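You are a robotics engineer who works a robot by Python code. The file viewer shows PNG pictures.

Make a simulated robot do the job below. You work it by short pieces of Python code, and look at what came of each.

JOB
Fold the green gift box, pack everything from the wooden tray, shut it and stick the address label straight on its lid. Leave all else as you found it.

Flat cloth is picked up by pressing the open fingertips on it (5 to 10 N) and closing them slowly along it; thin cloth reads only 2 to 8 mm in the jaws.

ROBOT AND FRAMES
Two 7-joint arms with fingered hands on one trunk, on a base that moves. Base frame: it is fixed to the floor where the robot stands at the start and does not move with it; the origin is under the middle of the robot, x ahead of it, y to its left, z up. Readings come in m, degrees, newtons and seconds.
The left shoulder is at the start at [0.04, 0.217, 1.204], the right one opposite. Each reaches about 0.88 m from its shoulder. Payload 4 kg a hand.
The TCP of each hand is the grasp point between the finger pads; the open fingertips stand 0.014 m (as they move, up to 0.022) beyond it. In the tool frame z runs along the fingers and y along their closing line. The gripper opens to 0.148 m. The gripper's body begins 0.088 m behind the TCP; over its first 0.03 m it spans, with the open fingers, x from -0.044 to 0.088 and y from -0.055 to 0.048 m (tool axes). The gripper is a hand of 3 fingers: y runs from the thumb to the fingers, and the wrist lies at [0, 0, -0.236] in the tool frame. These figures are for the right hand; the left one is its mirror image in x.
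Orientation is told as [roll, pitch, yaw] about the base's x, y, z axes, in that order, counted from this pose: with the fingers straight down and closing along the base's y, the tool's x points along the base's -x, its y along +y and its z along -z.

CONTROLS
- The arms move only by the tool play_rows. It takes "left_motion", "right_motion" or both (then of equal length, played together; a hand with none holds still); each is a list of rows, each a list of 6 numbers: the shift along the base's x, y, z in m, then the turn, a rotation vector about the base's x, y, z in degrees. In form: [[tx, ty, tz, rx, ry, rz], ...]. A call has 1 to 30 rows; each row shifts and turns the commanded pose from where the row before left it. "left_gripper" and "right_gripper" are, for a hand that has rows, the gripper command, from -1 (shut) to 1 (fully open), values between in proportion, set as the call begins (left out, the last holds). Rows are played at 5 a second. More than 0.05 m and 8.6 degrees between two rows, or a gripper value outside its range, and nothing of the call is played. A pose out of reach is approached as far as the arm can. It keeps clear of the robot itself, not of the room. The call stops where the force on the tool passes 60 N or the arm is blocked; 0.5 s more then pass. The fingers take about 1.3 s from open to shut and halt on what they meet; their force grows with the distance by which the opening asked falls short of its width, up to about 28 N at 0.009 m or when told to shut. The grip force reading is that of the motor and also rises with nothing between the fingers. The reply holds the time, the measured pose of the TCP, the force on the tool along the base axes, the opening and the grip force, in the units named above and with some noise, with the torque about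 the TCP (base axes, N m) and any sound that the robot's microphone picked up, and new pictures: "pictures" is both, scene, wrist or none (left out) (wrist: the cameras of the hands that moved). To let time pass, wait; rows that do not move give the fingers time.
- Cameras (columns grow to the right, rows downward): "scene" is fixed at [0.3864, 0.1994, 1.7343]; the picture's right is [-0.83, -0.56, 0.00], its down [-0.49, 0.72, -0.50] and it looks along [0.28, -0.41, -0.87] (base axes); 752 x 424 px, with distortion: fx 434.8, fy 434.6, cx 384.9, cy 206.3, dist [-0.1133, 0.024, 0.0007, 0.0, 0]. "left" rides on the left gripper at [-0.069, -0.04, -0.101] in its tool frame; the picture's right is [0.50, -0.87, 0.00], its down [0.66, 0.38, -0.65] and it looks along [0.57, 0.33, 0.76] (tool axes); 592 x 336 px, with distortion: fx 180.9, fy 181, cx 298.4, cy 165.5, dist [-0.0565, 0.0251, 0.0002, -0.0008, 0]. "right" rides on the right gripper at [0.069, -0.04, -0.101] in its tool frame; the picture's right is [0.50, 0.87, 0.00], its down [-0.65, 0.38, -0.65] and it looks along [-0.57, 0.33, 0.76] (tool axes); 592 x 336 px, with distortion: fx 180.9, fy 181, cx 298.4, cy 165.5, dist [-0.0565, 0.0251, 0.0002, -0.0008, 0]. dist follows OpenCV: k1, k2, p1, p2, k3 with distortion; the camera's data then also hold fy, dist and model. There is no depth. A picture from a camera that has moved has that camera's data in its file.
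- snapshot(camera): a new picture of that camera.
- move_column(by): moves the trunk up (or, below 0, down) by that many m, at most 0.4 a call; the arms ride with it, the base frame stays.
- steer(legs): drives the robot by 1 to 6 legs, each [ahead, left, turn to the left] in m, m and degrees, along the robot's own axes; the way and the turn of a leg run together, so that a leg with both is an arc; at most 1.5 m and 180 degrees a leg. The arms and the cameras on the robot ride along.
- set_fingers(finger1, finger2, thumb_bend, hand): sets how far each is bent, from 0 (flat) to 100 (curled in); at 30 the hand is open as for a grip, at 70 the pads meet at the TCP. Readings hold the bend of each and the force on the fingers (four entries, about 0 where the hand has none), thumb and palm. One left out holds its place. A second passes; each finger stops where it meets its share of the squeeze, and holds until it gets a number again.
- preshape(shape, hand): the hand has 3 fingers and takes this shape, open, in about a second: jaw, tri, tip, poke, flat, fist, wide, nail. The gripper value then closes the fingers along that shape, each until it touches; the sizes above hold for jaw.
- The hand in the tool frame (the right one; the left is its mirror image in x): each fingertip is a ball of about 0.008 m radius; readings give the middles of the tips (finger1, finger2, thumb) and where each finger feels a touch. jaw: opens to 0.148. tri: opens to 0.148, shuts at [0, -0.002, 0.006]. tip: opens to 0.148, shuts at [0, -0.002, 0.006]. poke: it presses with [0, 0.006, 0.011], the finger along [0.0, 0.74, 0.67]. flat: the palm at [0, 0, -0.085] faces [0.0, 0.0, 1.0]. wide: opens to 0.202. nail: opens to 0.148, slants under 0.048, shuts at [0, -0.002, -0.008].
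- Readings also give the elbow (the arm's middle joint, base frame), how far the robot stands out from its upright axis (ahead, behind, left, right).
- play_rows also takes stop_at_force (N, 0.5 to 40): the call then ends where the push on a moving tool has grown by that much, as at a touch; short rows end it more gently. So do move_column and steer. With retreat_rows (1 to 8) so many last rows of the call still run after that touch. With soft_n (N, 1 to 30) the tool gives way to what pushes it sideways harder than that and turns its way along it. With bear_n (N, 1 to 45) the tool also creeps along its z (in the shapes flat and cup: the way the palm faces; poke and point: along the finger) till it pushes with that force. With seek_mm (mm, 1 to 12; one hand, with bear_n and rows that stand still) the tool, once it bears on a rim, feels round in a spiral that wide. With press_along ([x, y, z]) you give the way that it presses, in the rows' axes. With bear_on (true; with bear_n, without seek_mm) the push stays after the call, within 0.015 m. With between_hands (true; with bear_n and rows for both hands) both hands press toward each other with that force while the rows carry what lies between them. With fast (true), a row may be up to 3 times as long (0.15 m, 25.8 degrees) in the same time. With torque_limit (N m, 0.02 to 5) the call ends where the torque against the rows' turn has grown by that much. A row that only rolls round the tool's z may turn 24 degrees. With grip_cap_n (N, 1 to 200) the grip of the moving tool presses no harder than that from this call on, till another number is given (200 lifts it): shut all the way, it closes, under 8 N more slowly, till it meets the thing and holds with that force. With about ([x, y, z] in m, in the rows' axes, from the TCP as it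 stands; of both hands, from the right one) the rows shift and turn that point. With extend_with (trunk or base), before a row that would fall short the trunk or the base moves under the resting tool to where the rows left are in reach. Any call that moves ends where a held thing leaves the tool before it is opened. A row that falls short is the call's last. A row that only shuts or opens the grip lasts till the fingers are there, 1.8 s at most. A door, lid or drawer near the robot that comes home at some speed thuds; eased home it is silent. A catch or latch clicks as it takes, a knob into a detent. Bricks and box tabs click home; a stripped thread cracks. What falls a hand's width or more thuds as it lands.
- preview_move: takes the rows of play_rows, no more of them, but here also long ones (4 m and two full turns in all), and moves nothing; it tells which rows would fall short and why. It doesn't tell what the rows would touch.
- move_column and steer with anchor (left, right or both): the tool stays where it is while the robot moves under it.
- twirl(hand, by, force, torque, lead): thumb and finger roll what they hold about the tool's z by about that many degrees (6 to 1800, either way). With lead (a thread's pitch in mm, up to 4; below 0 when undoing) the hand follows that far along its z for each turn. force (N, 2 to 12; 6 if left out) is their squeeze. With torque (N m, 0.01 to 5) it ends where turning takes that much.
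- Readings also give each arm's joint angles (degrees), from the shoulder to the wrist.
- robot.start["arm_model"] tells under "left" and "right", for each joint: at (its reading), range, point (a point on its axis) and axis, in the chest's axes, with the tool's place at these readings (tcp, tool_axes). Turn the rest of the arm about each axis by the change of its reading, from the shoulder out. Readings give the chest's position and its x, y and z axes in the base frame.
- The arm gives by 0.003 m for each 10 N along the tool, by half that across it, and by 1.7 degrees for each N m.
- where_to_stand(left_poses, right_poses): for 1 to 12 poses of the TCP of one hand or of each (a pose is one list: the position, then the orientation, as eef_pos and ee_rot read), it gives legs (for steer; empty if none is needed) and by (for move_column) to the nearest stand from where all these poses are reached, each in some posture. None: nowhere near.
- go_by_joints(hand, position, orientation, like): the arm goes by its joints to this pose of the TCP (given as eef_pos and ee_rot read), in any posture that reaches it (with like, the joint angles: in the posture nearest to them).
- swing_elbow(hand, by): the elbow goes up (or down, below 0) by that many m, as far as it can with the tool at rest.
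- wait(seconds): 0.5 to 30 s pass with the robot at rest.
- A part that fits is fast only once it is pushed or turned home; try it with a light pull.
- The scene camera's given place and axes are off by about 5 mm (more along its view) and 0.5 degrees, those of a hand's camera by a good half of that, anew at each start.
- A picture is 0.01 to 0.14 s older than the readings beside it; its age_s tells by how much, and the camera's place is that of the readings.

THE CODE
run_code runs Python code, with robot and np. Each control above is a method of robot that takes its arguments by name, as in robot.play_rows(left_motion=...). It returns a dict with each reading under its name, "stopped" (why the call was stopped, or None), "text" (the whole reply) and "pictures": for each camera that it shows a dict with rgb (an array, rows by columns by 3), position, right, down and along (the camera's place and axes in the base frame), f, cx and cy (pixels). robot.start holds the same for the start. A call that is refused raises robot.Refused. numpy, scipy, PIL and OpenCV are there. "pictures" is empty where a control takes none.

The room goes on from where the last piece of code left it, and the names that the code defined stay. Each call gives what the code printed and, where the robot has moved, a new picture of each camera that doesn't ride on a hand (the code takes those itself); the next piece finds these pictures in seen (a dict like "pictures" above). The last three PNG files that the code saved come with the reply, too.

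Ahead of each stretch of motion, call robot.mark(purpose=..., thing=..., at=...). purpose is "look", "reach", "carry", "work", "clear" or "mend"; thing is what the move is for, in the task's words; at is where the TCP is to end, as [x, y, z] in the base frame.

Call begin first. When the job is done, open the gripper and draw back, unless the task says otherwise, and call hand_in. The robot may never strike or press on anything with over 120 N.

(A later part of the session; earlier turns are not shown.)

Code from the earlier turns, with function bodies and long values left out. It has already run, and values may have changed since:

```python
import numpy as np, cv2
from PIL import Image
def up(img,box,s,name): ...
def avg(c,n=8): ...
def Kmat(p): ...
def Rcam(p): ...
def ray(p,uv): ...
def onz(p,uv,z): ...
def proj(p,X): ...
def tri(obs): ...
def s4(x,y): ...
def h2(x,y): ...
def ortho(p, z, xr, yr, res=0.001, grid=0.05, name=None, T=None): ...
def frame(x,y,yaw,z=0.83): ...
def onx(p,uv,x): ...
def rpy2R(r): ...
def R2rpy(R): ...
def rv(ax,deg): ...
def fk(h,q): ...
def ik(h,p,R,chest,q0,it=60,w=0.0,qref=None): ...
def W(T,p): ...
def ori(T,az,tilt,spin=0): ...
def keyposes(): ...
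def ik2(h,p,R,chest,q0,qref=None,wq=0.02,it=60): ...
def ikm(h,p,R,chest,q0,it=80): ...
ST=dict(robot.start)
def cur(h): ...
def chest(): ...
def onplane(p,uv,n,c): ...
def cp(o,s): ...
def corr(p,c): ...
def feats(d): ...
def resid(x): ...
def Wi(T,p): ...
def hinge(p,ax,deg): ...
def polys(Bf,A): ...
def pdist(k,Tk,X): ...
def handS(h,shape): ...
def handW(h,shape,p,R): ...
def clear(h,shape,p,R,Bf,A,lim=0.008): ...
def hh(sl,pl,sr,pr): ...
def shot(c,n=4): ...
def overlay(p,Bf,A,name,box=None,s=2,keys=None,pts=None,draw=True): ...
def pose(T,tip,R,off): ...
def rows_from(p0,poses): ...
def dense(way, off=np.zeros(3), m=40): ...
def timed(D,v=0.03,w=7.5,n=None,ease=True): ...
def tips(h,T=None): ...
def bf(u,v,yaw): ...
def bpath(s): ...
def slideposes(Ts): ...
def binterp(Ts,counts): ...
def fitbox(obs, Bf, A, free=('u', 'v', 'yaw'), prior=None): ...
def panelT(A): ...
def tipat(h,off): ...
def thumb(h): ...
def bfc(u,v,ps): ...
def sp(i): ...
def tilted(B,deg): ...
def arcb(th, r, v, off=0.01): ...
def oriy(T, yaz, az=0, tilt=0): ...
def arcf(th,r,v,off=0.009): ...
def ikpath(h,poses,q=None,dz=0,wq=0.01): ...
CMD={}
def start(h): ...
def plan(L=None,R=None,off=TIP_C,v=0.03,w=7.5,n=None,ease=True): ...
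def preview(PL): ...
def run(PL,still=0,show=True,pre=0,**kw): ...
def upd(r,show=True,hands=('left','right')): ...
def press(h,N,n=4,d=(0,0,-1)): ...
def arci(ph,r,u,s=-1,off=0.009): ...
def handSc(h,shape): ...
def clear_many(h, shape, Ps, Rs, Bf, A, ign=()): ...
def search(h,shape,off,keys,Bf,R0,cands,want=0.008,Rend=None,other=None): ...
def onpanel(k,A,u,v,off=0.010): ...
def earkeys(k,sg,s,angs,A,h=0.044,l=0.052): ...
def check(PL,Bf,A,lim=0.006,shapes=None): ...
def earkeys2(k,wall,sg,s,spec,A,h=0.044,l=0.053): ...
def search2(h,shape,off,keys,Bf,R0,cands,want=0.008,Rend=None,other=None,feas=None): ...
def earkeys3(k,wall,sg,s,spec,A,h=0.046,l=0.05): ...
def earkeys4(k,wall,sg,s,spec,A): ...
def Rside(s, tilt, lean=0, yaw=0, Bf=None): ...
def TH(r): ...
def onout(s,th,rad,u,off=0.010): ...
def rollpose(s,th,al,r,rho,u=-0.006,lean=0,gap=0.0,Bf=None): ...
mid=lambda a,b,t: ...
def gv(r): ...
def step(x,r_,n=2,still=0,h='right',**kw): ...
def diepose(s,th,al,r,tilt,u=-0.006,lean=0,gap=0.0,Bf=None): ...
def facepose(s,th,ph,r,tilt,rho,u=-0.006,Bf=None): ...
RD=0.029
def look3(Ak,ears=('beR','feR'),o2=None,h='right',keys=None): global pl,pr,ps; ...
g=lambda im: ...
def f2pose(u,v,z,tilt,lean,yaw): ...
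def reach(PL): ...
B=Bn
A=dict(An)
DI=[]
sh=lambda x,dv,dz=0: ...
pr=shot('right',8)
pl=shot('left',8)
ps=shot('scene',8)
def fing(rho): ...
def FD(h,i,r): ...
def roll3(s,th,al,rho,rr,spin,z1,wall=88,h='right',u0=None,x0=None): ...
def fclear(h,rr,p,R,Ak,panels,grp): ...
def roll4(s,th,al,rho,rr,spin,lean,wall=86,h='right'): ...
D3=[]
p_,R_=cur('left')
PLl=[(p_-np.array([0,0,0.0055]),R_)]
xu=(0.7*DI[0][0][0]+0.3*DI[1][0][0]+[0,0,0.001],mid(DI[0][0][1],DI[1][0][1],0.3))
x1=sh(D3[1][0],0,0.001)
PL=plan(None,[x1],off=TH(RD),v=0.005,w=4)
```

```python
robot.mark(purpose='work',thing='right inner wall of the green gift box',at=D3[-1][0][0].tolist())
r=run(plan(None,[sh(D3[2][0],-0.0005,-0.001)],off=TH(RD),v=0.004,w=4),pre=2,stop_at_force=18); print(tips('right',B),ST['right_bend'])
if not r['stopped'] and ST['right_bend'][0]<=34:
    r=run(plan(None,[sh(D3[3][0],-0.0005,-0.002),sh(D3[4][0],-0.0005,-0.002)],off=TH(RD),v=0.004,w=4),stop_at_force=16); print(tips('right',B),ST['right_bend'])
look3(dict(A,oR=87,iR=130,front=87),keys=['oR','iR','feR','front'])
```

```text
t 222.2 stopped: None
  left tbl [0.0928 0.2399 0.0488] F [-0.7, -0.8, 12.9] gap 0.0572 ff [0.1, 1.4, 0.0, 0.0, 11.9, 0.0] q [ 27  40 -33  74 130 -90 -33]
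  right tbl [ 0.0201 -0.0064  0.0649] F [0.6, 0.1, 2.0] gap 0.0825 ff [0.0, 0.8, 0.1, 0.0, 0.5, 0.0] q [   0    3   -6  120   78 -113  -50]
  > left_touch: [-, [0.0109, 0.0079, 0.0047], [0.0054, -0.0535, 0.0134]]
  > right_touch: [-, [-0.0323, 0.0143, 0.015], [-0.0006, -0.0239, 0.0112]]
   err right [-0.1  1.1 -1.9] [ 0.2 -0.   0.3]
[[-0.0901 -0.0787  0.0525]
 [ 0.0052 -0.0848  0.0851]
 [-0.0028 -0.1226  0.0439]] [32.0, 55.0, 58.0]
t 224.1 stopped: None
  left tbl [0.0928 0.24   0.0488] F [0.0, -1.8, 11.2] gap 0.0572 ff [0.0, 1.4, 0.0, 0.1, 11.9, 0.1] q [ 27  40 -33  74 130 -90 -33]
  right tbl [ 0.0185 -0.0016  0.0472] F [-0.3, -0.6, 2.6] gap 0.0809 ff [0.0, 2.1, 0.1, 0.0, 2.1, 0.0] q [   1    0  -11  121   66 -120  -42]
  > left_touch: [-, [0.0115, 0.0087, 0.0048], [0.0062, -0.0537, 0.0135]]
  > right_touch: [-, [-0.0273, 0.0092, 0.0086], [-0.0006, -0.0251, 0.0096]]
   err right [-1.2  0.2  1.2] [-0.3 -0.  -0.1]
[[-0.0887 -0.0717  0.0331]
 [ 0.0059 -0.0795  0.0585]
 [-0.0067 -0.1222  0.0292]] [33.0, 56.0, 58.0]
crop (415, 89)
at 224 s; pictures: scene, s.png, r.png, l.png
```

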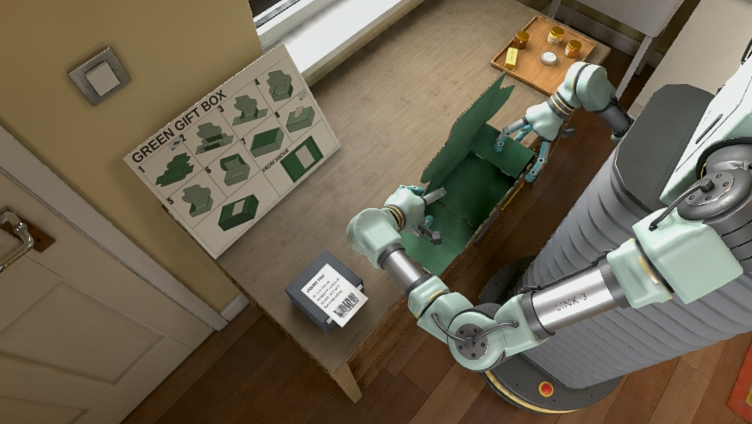

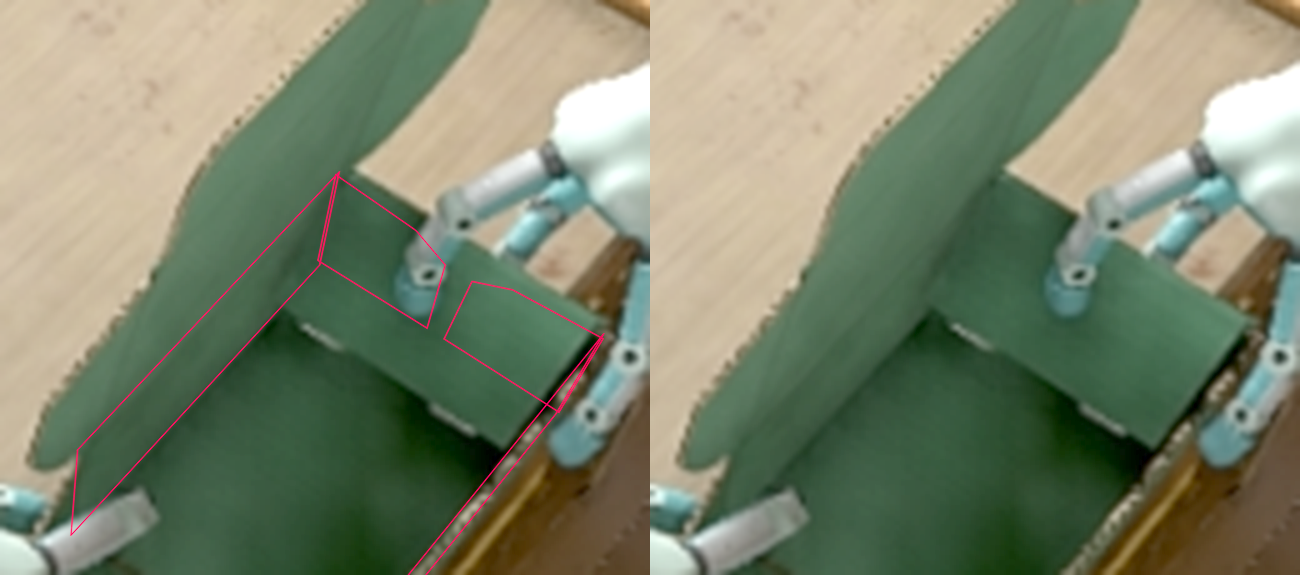

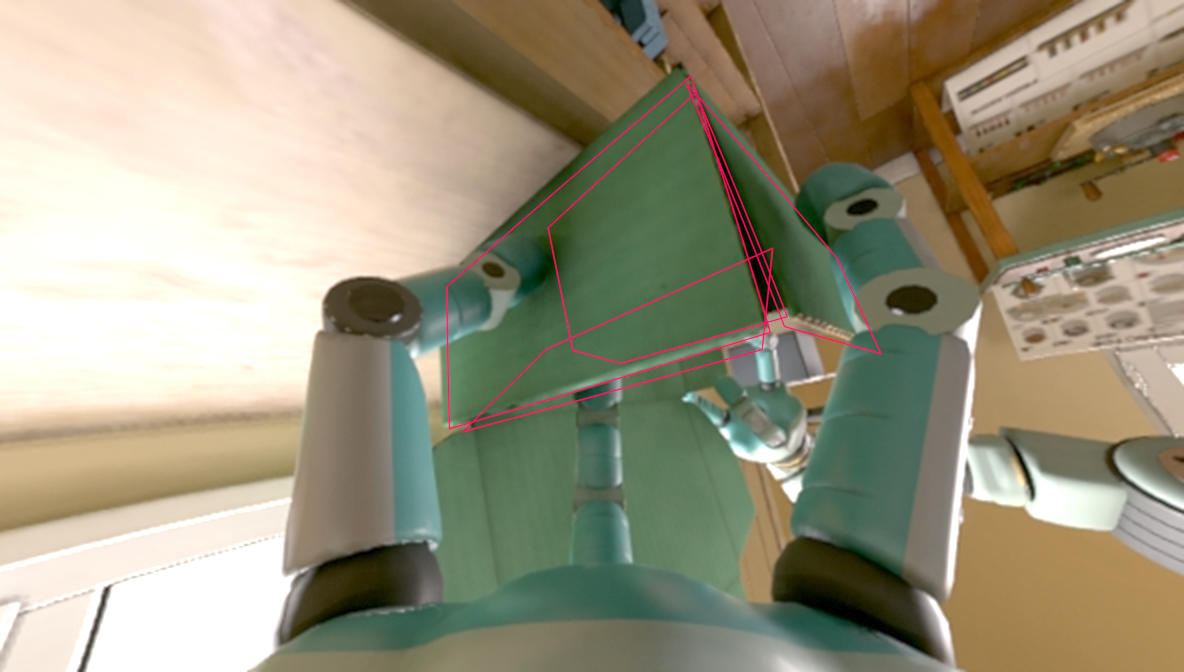

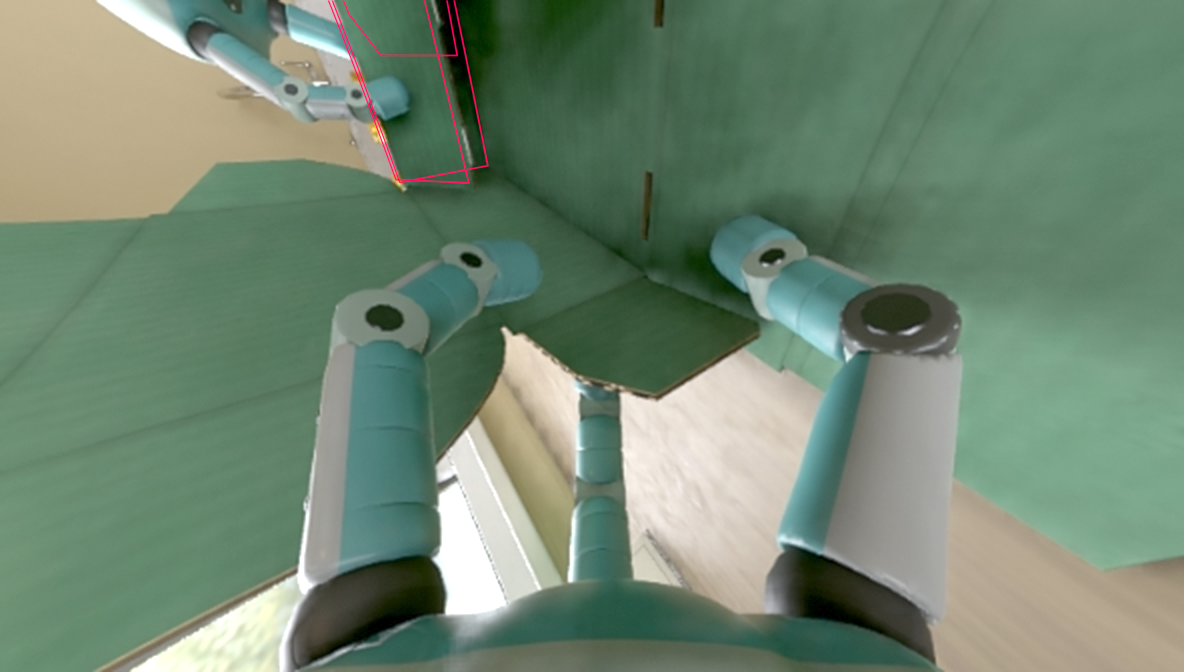

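```python
def pinchpose(s,u,v,z,tilt,lean,spin): return (W(B,[u,v,z]),Rside(s,tilt,lean)@rv([0,0,1],-s*spin))
rr=[0.076,0.035,0.029]
for u in (-0.014,-0.017,-0.02):
    x=pinchpose(-1,u,-0.0975,0.038,8,17,-16)
    print(u,[Wi(B,x[0]+x[1]@FD('right',i,rr[i])).round(3).tolist() for i in range(3)],clear('right',rr,*x,B,dict(A,oR=88,iR=145,front=87),0.005))
    print('   ',[c_ for c_ in clear('right',[0.076,0.004,0.026],*x,B,dict(A,oR=90,iR=180,front=87),0.005) if c_[1][1]!='e'])
```

```text
-0.014 [[-0.084, -0.078, 0.013], [0.01, -0.072, 0.043], [-0.003, -0.124, 0.031]] [(-3, 'front', 'f11'), (-1, 'front', 'f12'), (-1, 'iR', 'f2tip'), (0, 'front', 'f13'), (0, 'front', 'f1tip'), (3, 'iR', 'f23'), (3, 'oR', 'thtip'), (5, 'oR', 'th3')]
    [(-3, 'front', 'f11'), (-1, 'front', 'f12'), (0, 'front', 'f13'), (0, 'front', 'f1tip'), (1, 'iR', 'f23'), (1, 'iR', 'f2tip'), (2, 'oR', 'thtip'), (4, 'oR', 'th3'), (5, 'iR', 'f22')]
-0.017 [[-0.087, -0.078, 0.013], [0.007, -0.072, 0.043], [-0.006, -0.124, 0.031]] [(-1, 'iR', 'f2tip'), (0, 'front', 'f11'), (2, 'front', 'f12'), (3, 'front', 'f13'), (3, 'front', 'f1tip'), (3, 'iR', 'f23'), (3, 'oR', 'thtip'), (5, 'oR', 'th3')]
    [(0, 'front', 'f11'), (1, 'iR', 'f23'), (1, 'iR', 'f2tip'), (2, 'front', 'f12'), (2, 'oR', 'thtip'), (3, 'front', 'f13'), (3, 'front', 'f1tip'), (4, 'oR', 'th3'), (5, 'iR', 'f22')]
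-0.02 [[-0.09, -0.078, 0.013], [0.004, -0.072, 0.043], [-0.009, -0.124, 0.031]] [(-1, 'iR', 'f2tip'), (3, 'front', 'f11'), (3, 'iR', 'f23'), (3, 'oR', 'thtip'), (5, 'front', 'f12'), (5, 'oR', 'th3')]
    [(1, 'iR', 'f23'), (1, 'iR', 'f2tip'), (2, 'oR', 'thtip'), (3, 'front', 'f11'), (4, 'oR', 'th3'), (5, 'front', 'f12'), (5, 'iR', 'f22')]
at 224 s; pictures: none, as the robot has not moved
```

```python
xp=pinchpose(-1,-0.018,-0.0965,0.038,8,17,-16)
PL=plan(None,[xp],off=TH(RD),v=0.004,w=4)
if reach(PL):
    r=run(PL,stop_at_force=14); print(tips('right',B))
    if not r['stopped']:
        r=upd(robot.set_fingers(finger2=76,hand='right')); print(ST['right_bend'],ST['right_fingertips']); print(tips('right',B))
look3(dict(A,oR=89,iR=175,front=87),keys=['oR','iR'])
```

```text
t 227.2 stopped: None
  left tbl [0.0928 0.2401 0.0487] F [-1.3, -1.4, 11.9] gap 0.0572 ff [0.0, 1.3, 0.1, 0.0, 12.0, 0.0] q [ 27  40 -33  74 130 -89 -33]
  right tbl [0.0193 0.001  0.0376] F [0.6, 1.5, 1.4] gap 0.0808 ff [0.0, 1.6, 0.0, 0.0, 0.2, 0.0] q [   8    0  -30  119   54 -136  -24]
  > left_touch: [-, [0.0107, 0.0079, 0.0049], [0.0042, -0.0541, 0.013]]
  > right_touch: [-, [-0.0294, 0.009, 0.012], -]
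   err right [ 1.1 -0.8 -0.4] [ 0.1 -0.   0.3]
[[-0.088  -0.0779  0.0128]
 [ 0.0065 -0.0756  0.0419]
 [-0.0055 -0.1247  0.0299]]
t 228.3 stopped: None
  left tbl [0.0928 0.2401 0.0487] F [-0.6, -2.3, 10.9] gap 0.0572 ff [0.1, 1.3, 0.0, 0.0, 11.9, 0.1] q [ 27  40 -33  74 130 -89 -33]
  right tbl [0.0192 0.0012 0.0374] F [0.9, 1.0, 1.1] gap 0.0804 ff [0.0, 1.8, 0.1, 0.0, 0.5, 0.0] q [   8    0  -30  119   54 -136  -24]
  > left_mean force: [-0.14, -1.8, 11.56]
  > left_touch: [-, [0.0109, 0.008, 0.0047], [0.0052, -0.0547, 0.0125]]
  > right_mean force: [0.85, 1.15, 1.26]
  > right_touch: [-, [-0.0248, 0.0155, 0.0141], [-0.0018, -0.0224, 0.0073]]
[33.0, 56.0, 58.0] [[0.067, 0.0391, 0.0057], [-0.027, 0.0198, 0.0089], [-0.0003, -0.0299, 0.0066]]
[[-0.088  -0.0776  0.0126]
 [ 0.004  -0.0696  0.0386]
 [-0.0056 -0.1245  0.0297]]
crop (415, 89)
at 228 s; pictures: scene, s.png, r.png, l.png
```

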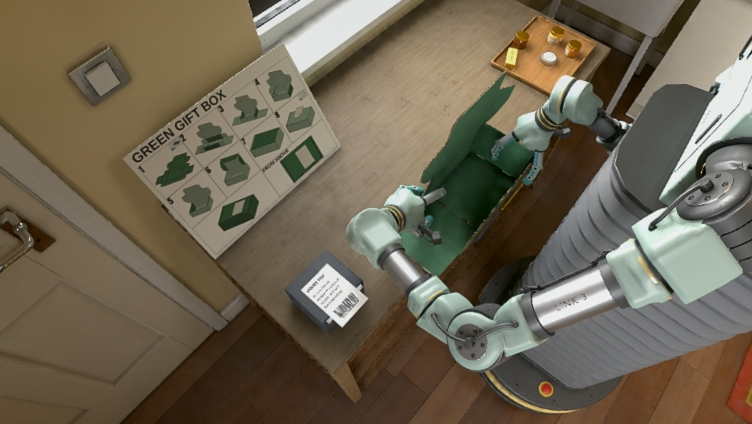

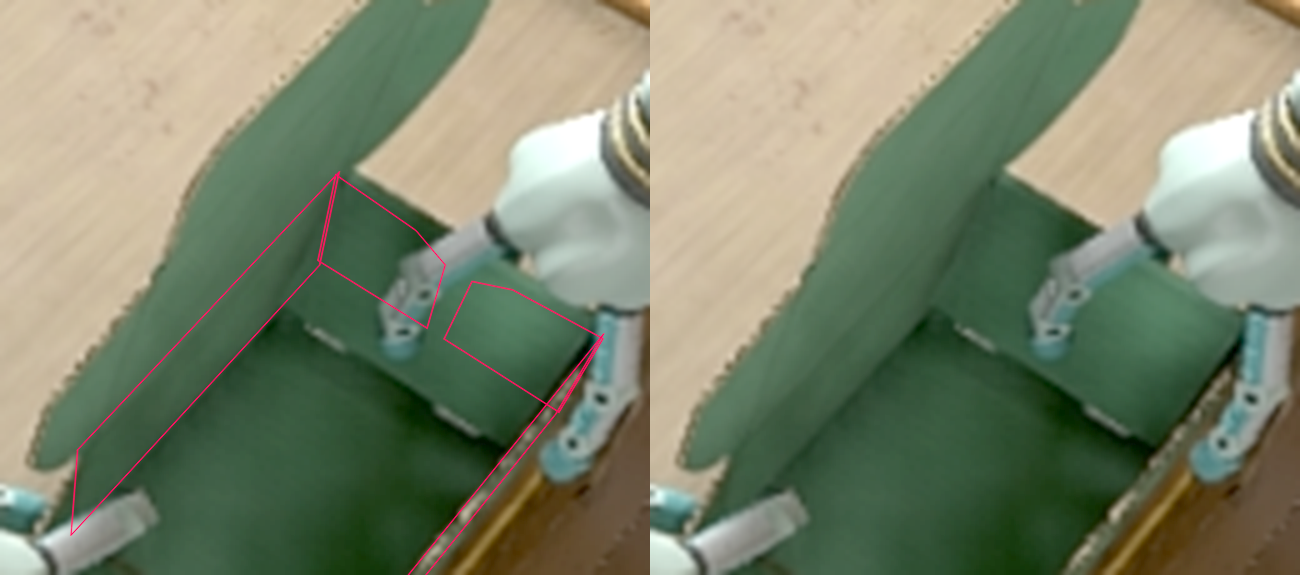

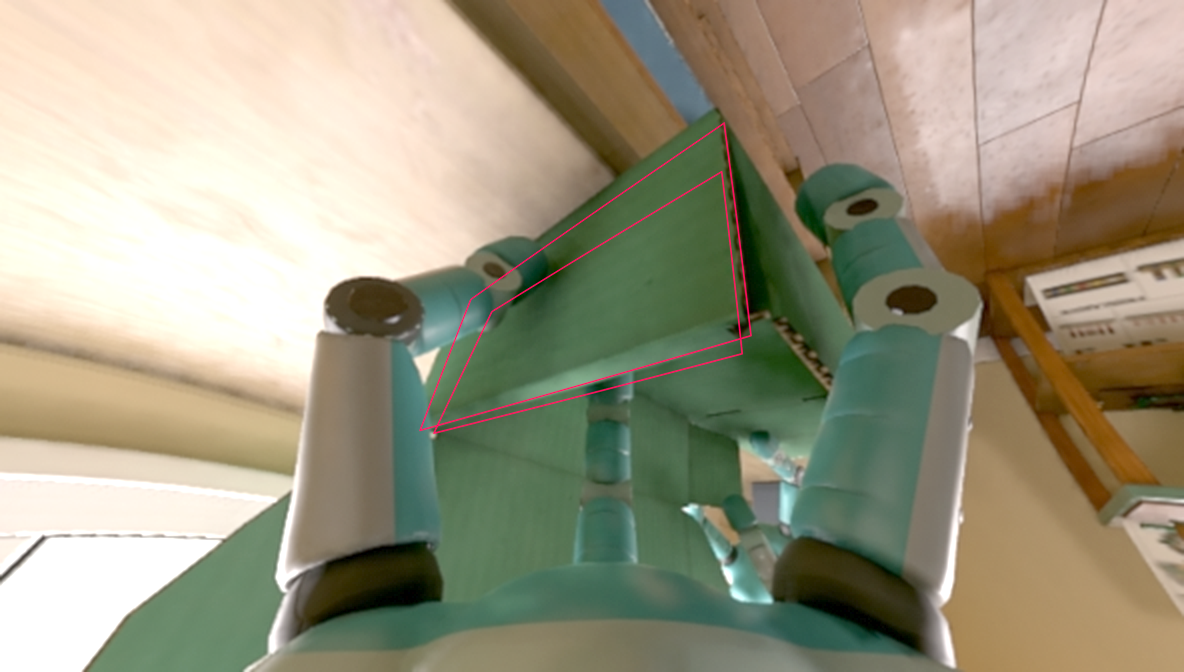

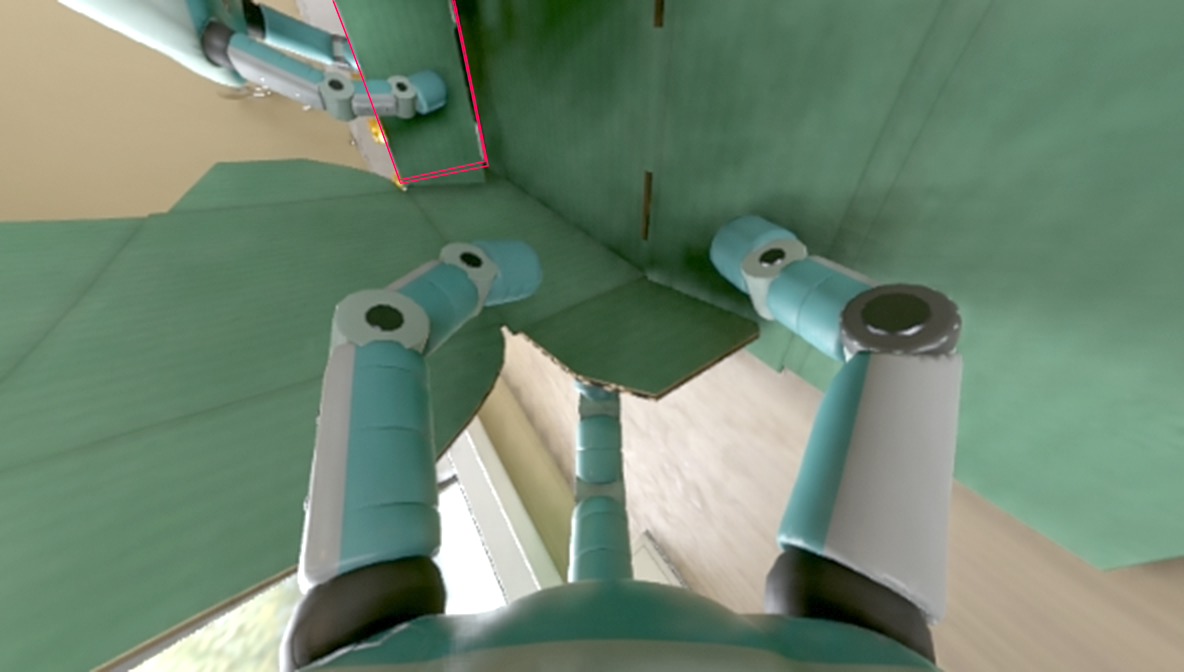

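```python
r=upd(robot.set_fingers(finger2=78,thumb_bend=63,hand='right'),hands=('right',)); print(ST['right_bend'],ST['right_fingertips']); print(tips('right',B))
r=upd(robot.wait(seconds=1.0),hands=('right',)); print(ST['right_bend'],ST['right_fingertips']); print(tips('right',B))
look3(dict(A,oR=89,iR=175,front=87),keys=['oR','iR'])
```

```text
t 229.9 stopped: None
  right tbl [0.019  0.0029 0.0364] F [0.4, 1.4, 0.9] gap 0.0767 ff [0.1, 2.1, 0.0, 0.0, 0.9, 0.0] q [   8    0  -30  119   54 -136  -24]
  > left_mean force: [0.3, 1.79, 12.3]
  > left_touch: [-, [0.0094, 0.0085, 0.005], [0.0054, -0.0556, 0.015]]
  > right_mean force: [-0.55, -2.99, 1.65]
  > right_touch: [-, [-0.0164, 0.0071, 0.0113], [-0.0019, -0.0193, 0.0094]]
[33.0, 60.0, 63.0] [[0.0656, 0.0376, 0.0062], [-0.02, 0.0145, 0.0088], [-0.0011, -0.0258, 0.0087]]
[[-0.0864 -0.0769  0.0115]
 [-0.0009 -0.0749  0.0352]
 [-0.0057 -0.1184  0.0272]]
t 231.0 stopped: None
  right tbl [ 0.0191 -0.0016  0.0376] F [-0.3, -4.2, 0.3] gap 0.073 ff [2.3, 2.2, 0.0, 0.0, 7.5, 0.0] q [   8    0  -30  119   54 -137  -24]
  > left_mean force: [1.25, 4.09, 15.44]
  > left_touch: [-, [0.0105, 0.0067, 0.0049], [0.0053, -0.0556, 0.0148]]
  > right_mean force: [-0.21, -3.15, 0.04]
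  > right_touch: [[0.0473, 0.0281, -0.053], [-0.016, 0.0088, 0.0107], [-0.0022, -0.0136, 0.0045]]
[33.0, 61.0, 62.0] [[0.0669, 0.0386, 0.0062], [-0.0187, 0.014, 0.0091], [-0.0002, -0.0188, 0.0042]]
[[-0.0876 -0.0807  0.0121]
 [-0.0016 -0.0803  0.0355]
 [-0.01   -0.1173  0.0329]]
crop (415, 89)
at 231 s; pictures: scene, s.png, r.png, l.png
```

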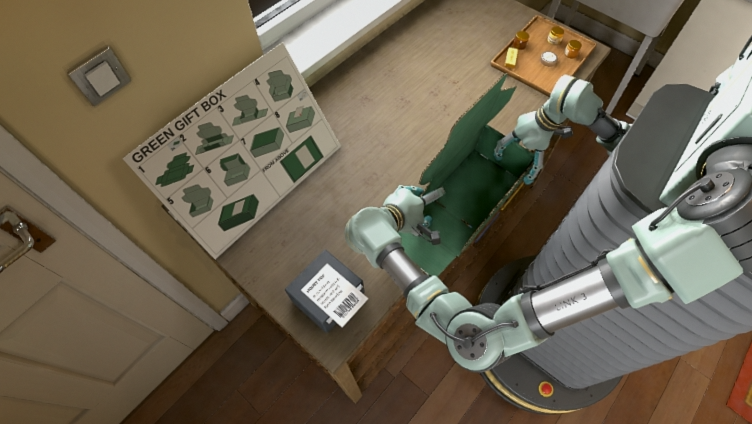

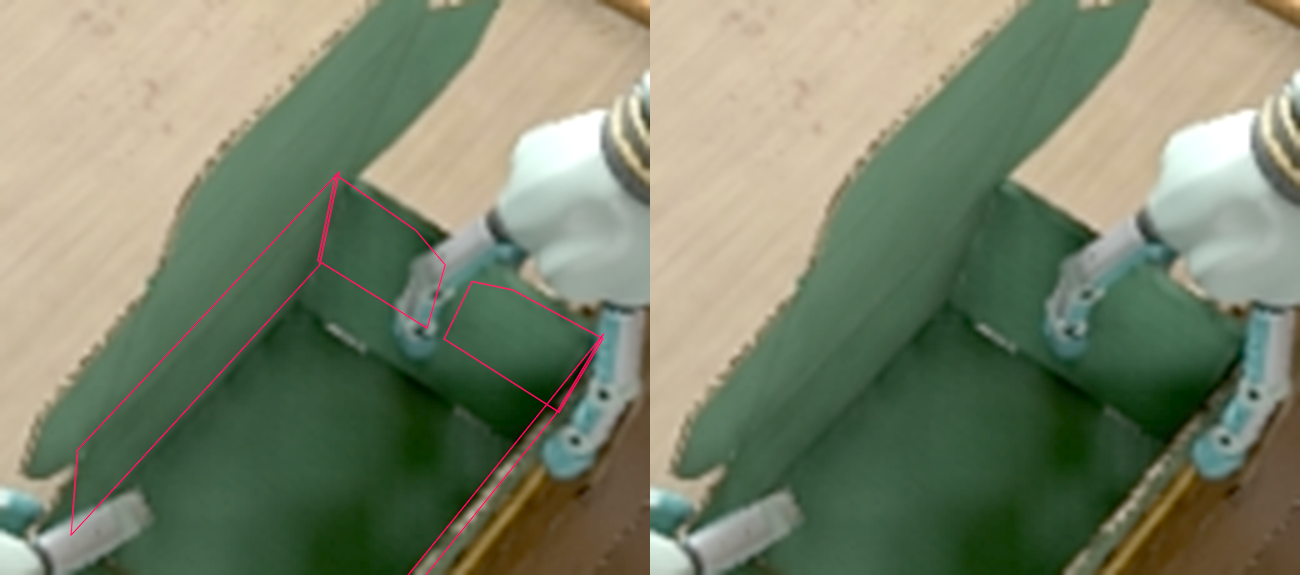

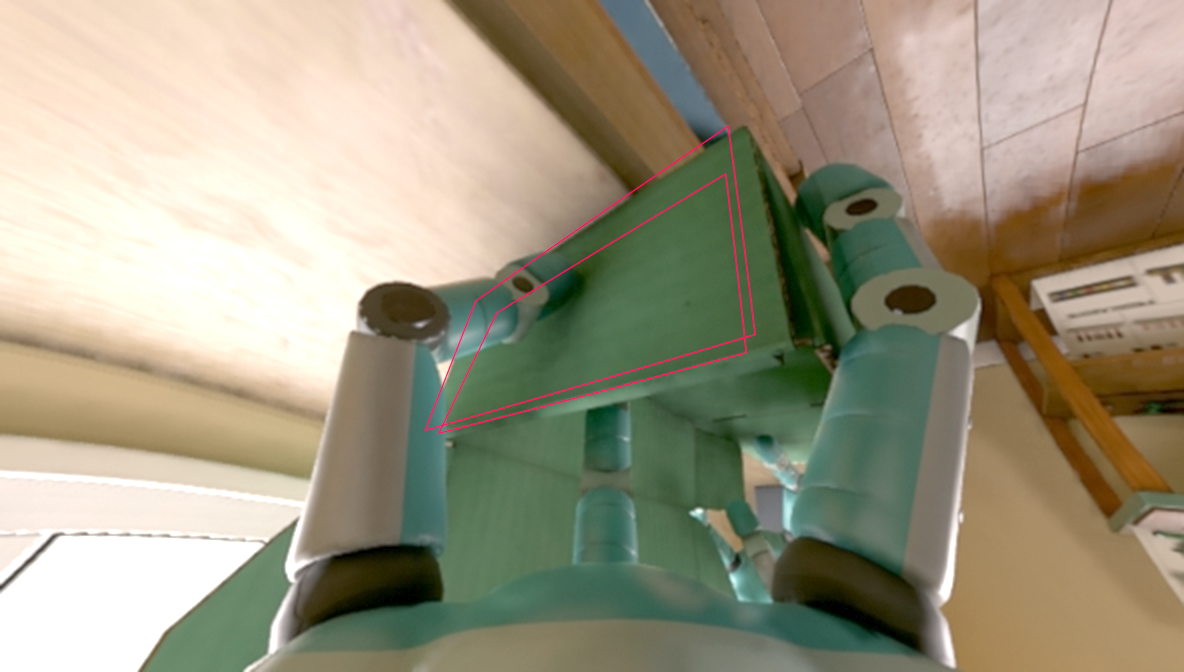

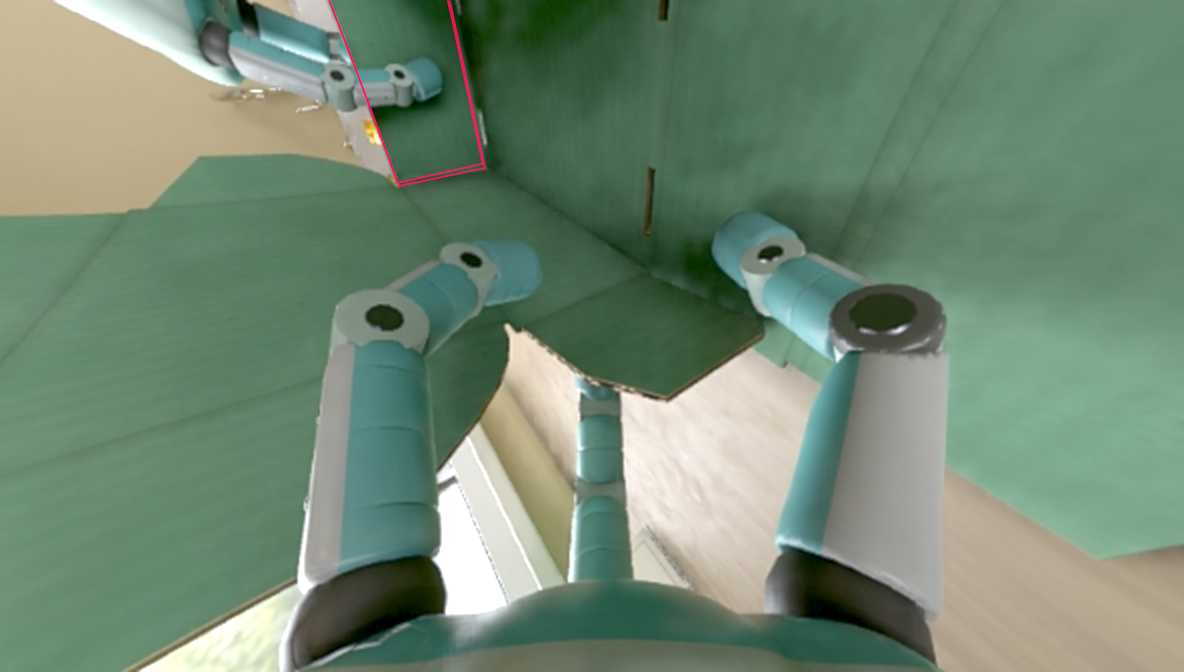

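```python
CMD.pop('right',None)
p_,R_=cur('right'); x=(p_+B[:3,1]*-0.0105+B[:3,0]*-0.002,xp[1])
r=run(plan(None,[x],v=0.004),stop_at_force=14); print(ST['right_bend']); print(tips('right',B))
r=upd(robot.set_fingers(finger2=78,thumb_bend=68,hand='right'),hands=('right',)); print(ST['right_bend'],ST['right_fingertips']); print(tips('right',B))
look3(dict(A,oR=89,iR=175,front=87),keys=['oR','iR'])
```

```text
t 232.7 stopped: stopped in row 4 (right hand): the held thing left the tool; the commanded pose is now the measured one
  left tbl [0.0965 0.2424 0.0527] F [0.3, -2.6, 6.9] gap 0.0616 ff [0.0, 0.7, 0.0, 0.0, 7.6, 0.0] q [ 28  40 -33  75 130 -90 -32]
  right tbl [ 0.0168 -0.0057  0.0371] F [0.2, 2.9, 0.4] gap 0.0748 ff [0.1, 2.2, 0.0, 0.1, 0.0, 0.0] q [   7    0  -29  120   55 -137  -24]
  > left_touch: [-, [0.0108, 0.0063, 0.0042], [0.0054, -0.061, 0.015]]
  > right_touch: [-, [-0.0177, 0.0093, 0.0112], -]
  > stopped in row 4 (right hand): the held thing left the tool; the commanded pose is now the measured one
   err right [-0.4  6.4 -0.5] [0.4 0.4 0.2]
[33.0, 59.0, 63.0]
[[-0.09   -0.0838  0.0127]
 [-0.0038 -0.0819  0.0346]
 [-0.0113 -0.1233  0.0301]]
t 234.2 stopped: None
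  right tbl [ 0.0161 -0.0073  0.0384] F [-0.9, -2.1, 1.2] gap 0.0685 ff [1.9, 12.6, 0.0, 0.0, 13.6, 0.0] q [   7    1  -29  120   55 -137  -24]
  > left_mean force: [0.49, 0.11, 2.58]
  > left_touch: [-, -, [0.0047, -0.0589, 0.0149]]
  > right_mean force: [-0.06, -1.08, 1.16]
  > right_touch: [[0.0506, 0.0293, -0.0496], [-0.0142, 0.0129, 0.0102], [-0.0005, -0.0049, 0.0049]]
[32.0, 61.0, 67.0] [[0.0667, 0.0394, 0.0051], [-0.0157, 0.0179, 0.0105], [0.0005, -0.0098, 0.0047]]
[[-0.0914 -0.0856  0.0148]
 [-0.0084 -0.0828  0.0344]
 [-0.0163 -0.1144  0.0332]]
crop (415, 89)
at 234 s; pictures: scene, s.png, r.png, l.png
```

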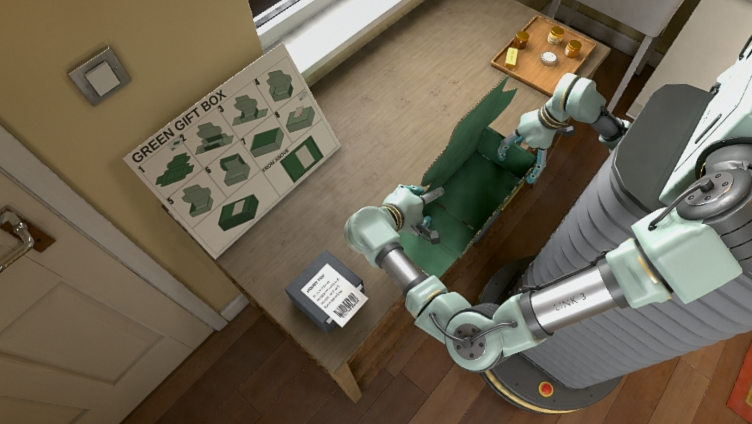

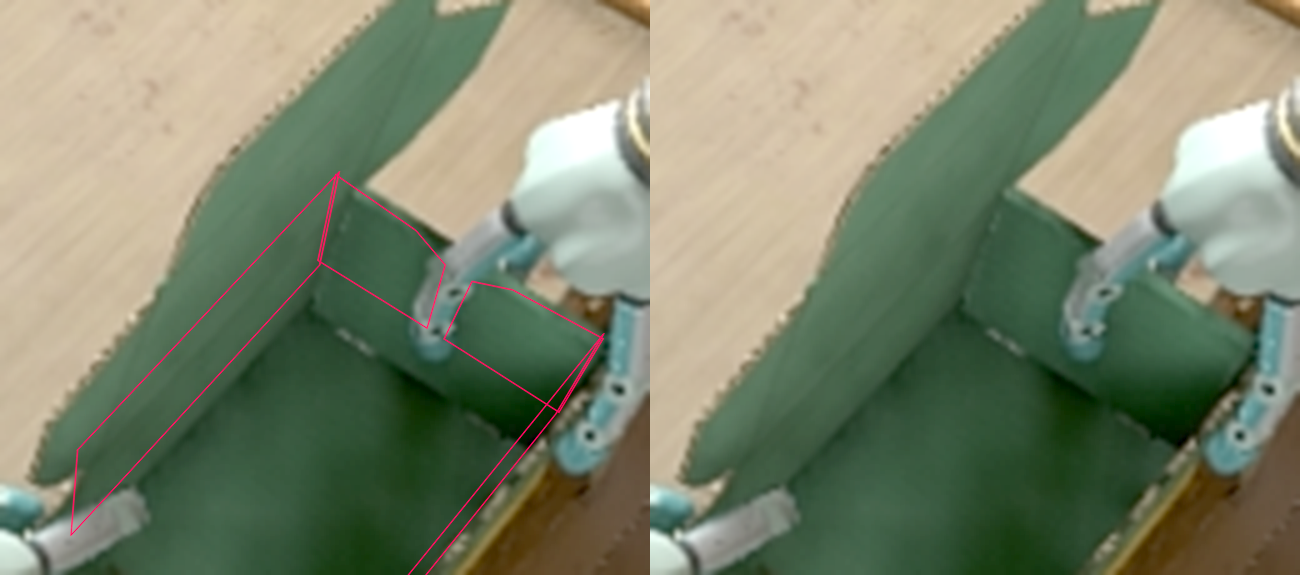

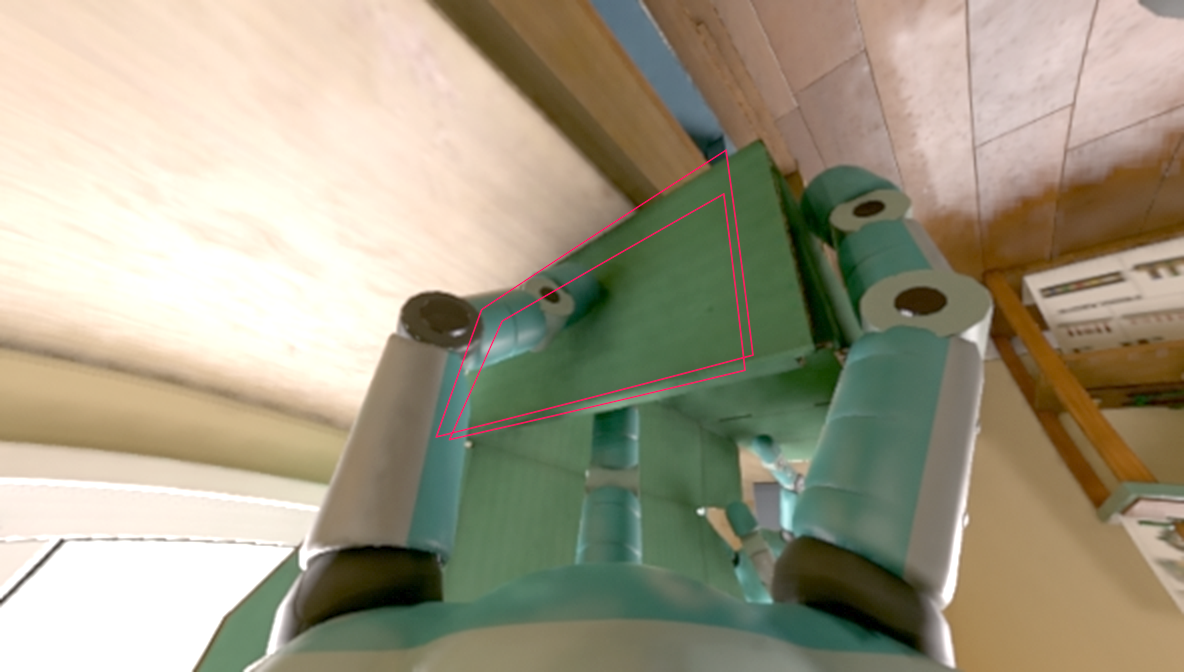

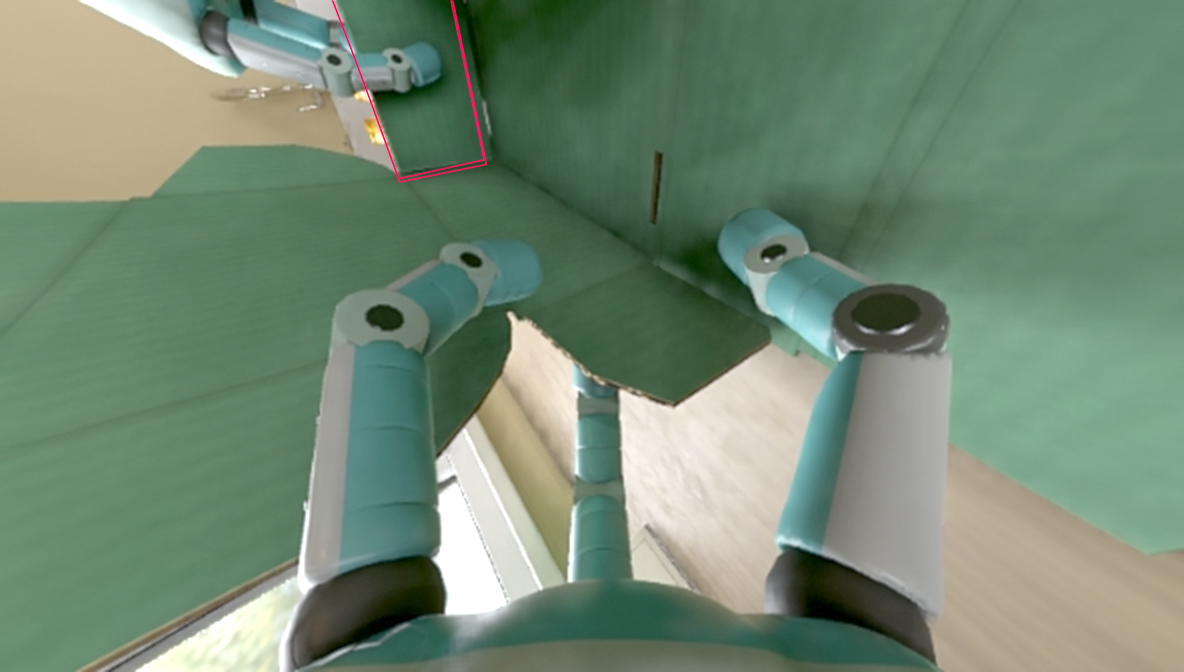

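```python
s5=cp((415,89),5)
obs=[(pl,h2(657,187),'base',(0.039,0.1055)),(pl,h2(660,263),'base',(0.074,0.1097)),(pl,h2(580,212),'base',(0.074,-0.1087),(0.074,0.1087)),(pl,h2(512,315),'back',(0.147,0.1087)),
(pl,h2(488,118),'iR',(0.039,-0.264)),(ps,s5(355,345),'iR',(0.039,-0.264)),(ps,s5(476,422),'iR',(-0.039,-0.264)),(ps,s5(316,310),'iR',(0.068,-0.2618)),
(pr,h2(762,141),'oR',(-0.075,-0.1107)),(pr,h2(815,350),'oR',(-0.075,-0.1848)),(pr,h2(468,437),'oR',(0.075,-0.1848)),(pr,h2(735,418),'base',(-0.039,0.1055)),(pr,h2(680,194),'oR',(-0.075,-0.1107),(0.075,-0.1107))]
Bn,An=fitbox(obs,B,dict(A,oR=92,iR=170,front=87),free=('u','v','yaw','back','oR','iR','roll'))
Image.fromarray(g(overlay(pr,Bn,An,None,s=2,keys=['oR','iR','front','base']))).save('r.png')
Image.fromarray(g(overlay(pl,Bn,An,None,box=(150,0,350,150),s=6,keys=['base','back']))).save('l.png')
ps=shot('scene',8); Image.fromarray(g(overlay(ps,Bn,An,None,box=(455,115,545,195),s=11,keys=['base','front']))).save('s.png')
print(onpanel('iR',An,0,-0.264,0).round(4),onpanel('iR',An,0,-0.1917,0).round(4)); print(tips('right',Bn))
```

```text
{'u': (0.0383, 0.0004), 'v': (0.0939, 0.0007), 'yaw': (-5.7, 0.2), 'back': (93.9, 1.0), 'oR': (105.3, 0.9), 'iR': (154.1, 1.3), 'roll': (-1.8, 0.3)} res [-15.6  -5.1 -11.1 -12.2  -7.2  -0.4  -0.5  -0.8  -0.9  -2.7  -1.8  -0.6
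   1.9  -3.4  -1.4  -2.2  -1.4 -13.3   2.2  -1.8  -2.   11.3  38.4  -2.1]
[ 0.     -0.0719 -0.0011] [ 0.     -0.0852  0.07  ]
[[-0.085  -0.0909  0.012 ]
 [-0.0027 -0.08    0.0319]
 [-0.0073 -0.1123  0.0297]]
at 234 s; pictures: r.png, l.png, s.png
```

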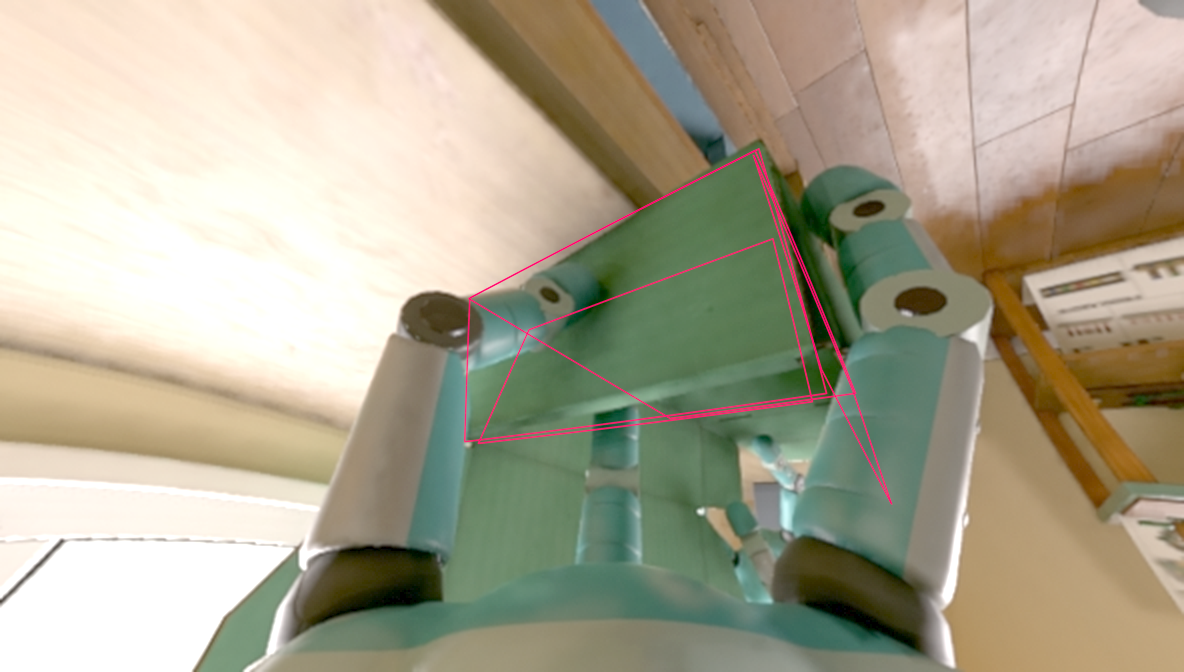

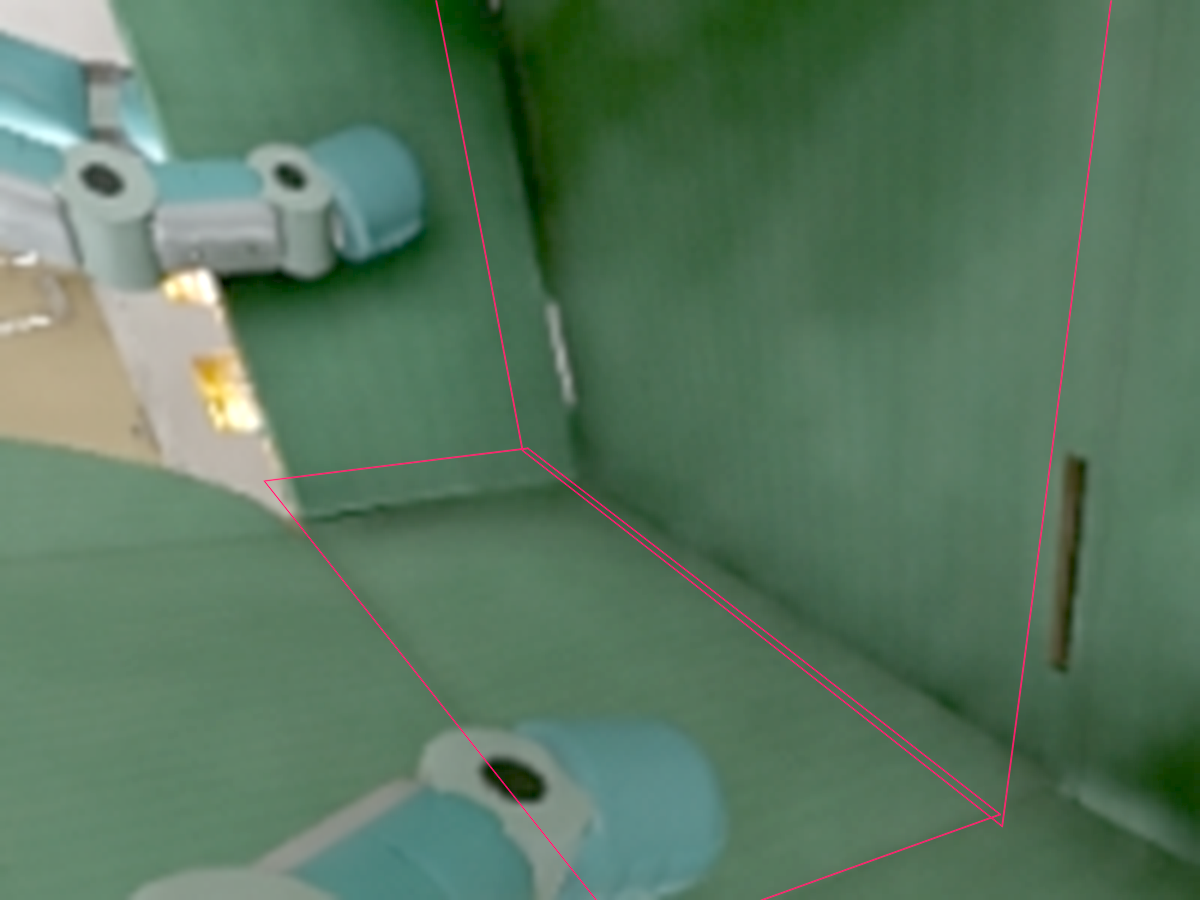

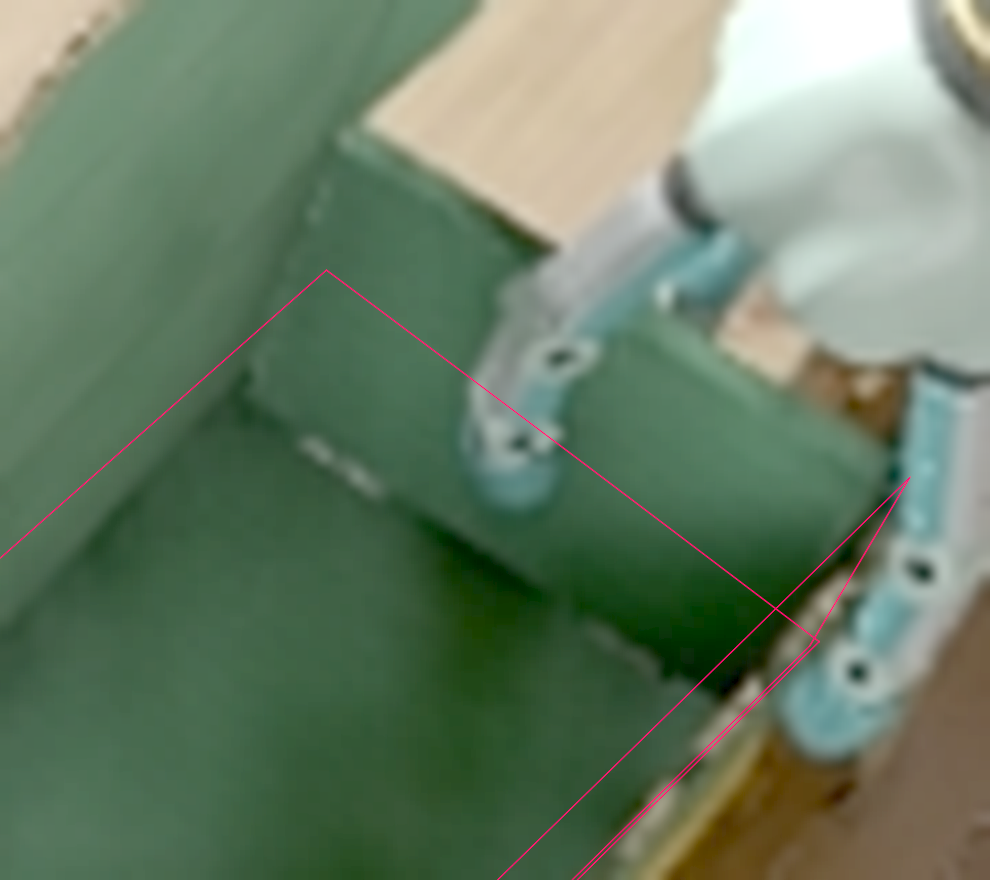

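```python
pl=shot('left',4); pr=shot('right',4)
l6=cp((150,0),6); s11=cp((455,115),11)
obs=[(pl,l6(1068,562),'base',(0.039,0.1055)),(pl,l6(1065,790),'base',(0.074,0.1097)),(pl,l6(750,582),'base',(0.074,-0.1087),(0.074,0.1087)),(pl,h2(512,315),'back',(0.147,0.1087)),
(pl,l6(562,355),'iR',(0.039,-0.263)),(ps,s11(343,467),'iR',(0.039,-0.263)),(ps,s11(622,647),'iR',(-0.039,-0.263)),(pl,l6(298,520),'iR',(0.071,-0.1917)),(ps,s11(345,140),'iR',(0.071,-0.1917)),
(pr,h2(762,141),'oR',(-0.075,-0.1107)),(pr,h2(680,194),'oR',(-0.075,-0.1107),(0.075,-0.1107)),(pr,h2(790,250),'oR',(-0.075,-0.1107),(-0.075,-0.18))]
Bn,An=fitbox(obs,B,dict(A,oR=95,iR=165,front=87),free=('u','v','yaw','back','oR','iR'))
Image.fromarray(g(overlay(pr,Bn,An,None,s=2,keys=['oR','iR','front','base']))).save('r.png')
Image.fromarray(g(overlay(pl,Bn,An,None,s=2,keys=['base','back','iR','oL','iL']))).save('l.png')
Image.fromarray(g(overlay(ps,Bn,An,None,box=(380,60,560,280),s=4.5))).save('s.png')
print(onpanel('iR',An,0,-0.264,0).round(4),onpanel('iR',An,0,-0.1917,0).round(4)); print(tips('right',Bn))
```

```text
{'u': (0.0294, 0.0004), 'v': (0.1041, 0.0006), 'yaw': (-0.8, 0.2), 'back': (88.4, 1.0), 'oR': (93.3, 1.2), 'iR': (160.0, 1.7)} res [ 0.1 -2.6  0.7 -2.6 -0.6 -0.   0.  -1.1 -2.6 -1.3 -0.1 -1.   0.4  0.1
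 -1.6 -0.5  2.6 -3.1 -0.5  1.4 -0.7]
[ 0.     -0.0797  0.0042] [ 0.     -0.1005  0.0735]
[[-0.0833 -0.0929  0.0148]
 [-0.0003 -0.0885  0.0344]
 [-0.0077 -0.1203  0.0332]]
at 234 s; pictures: r.png, l.png, s.png
```

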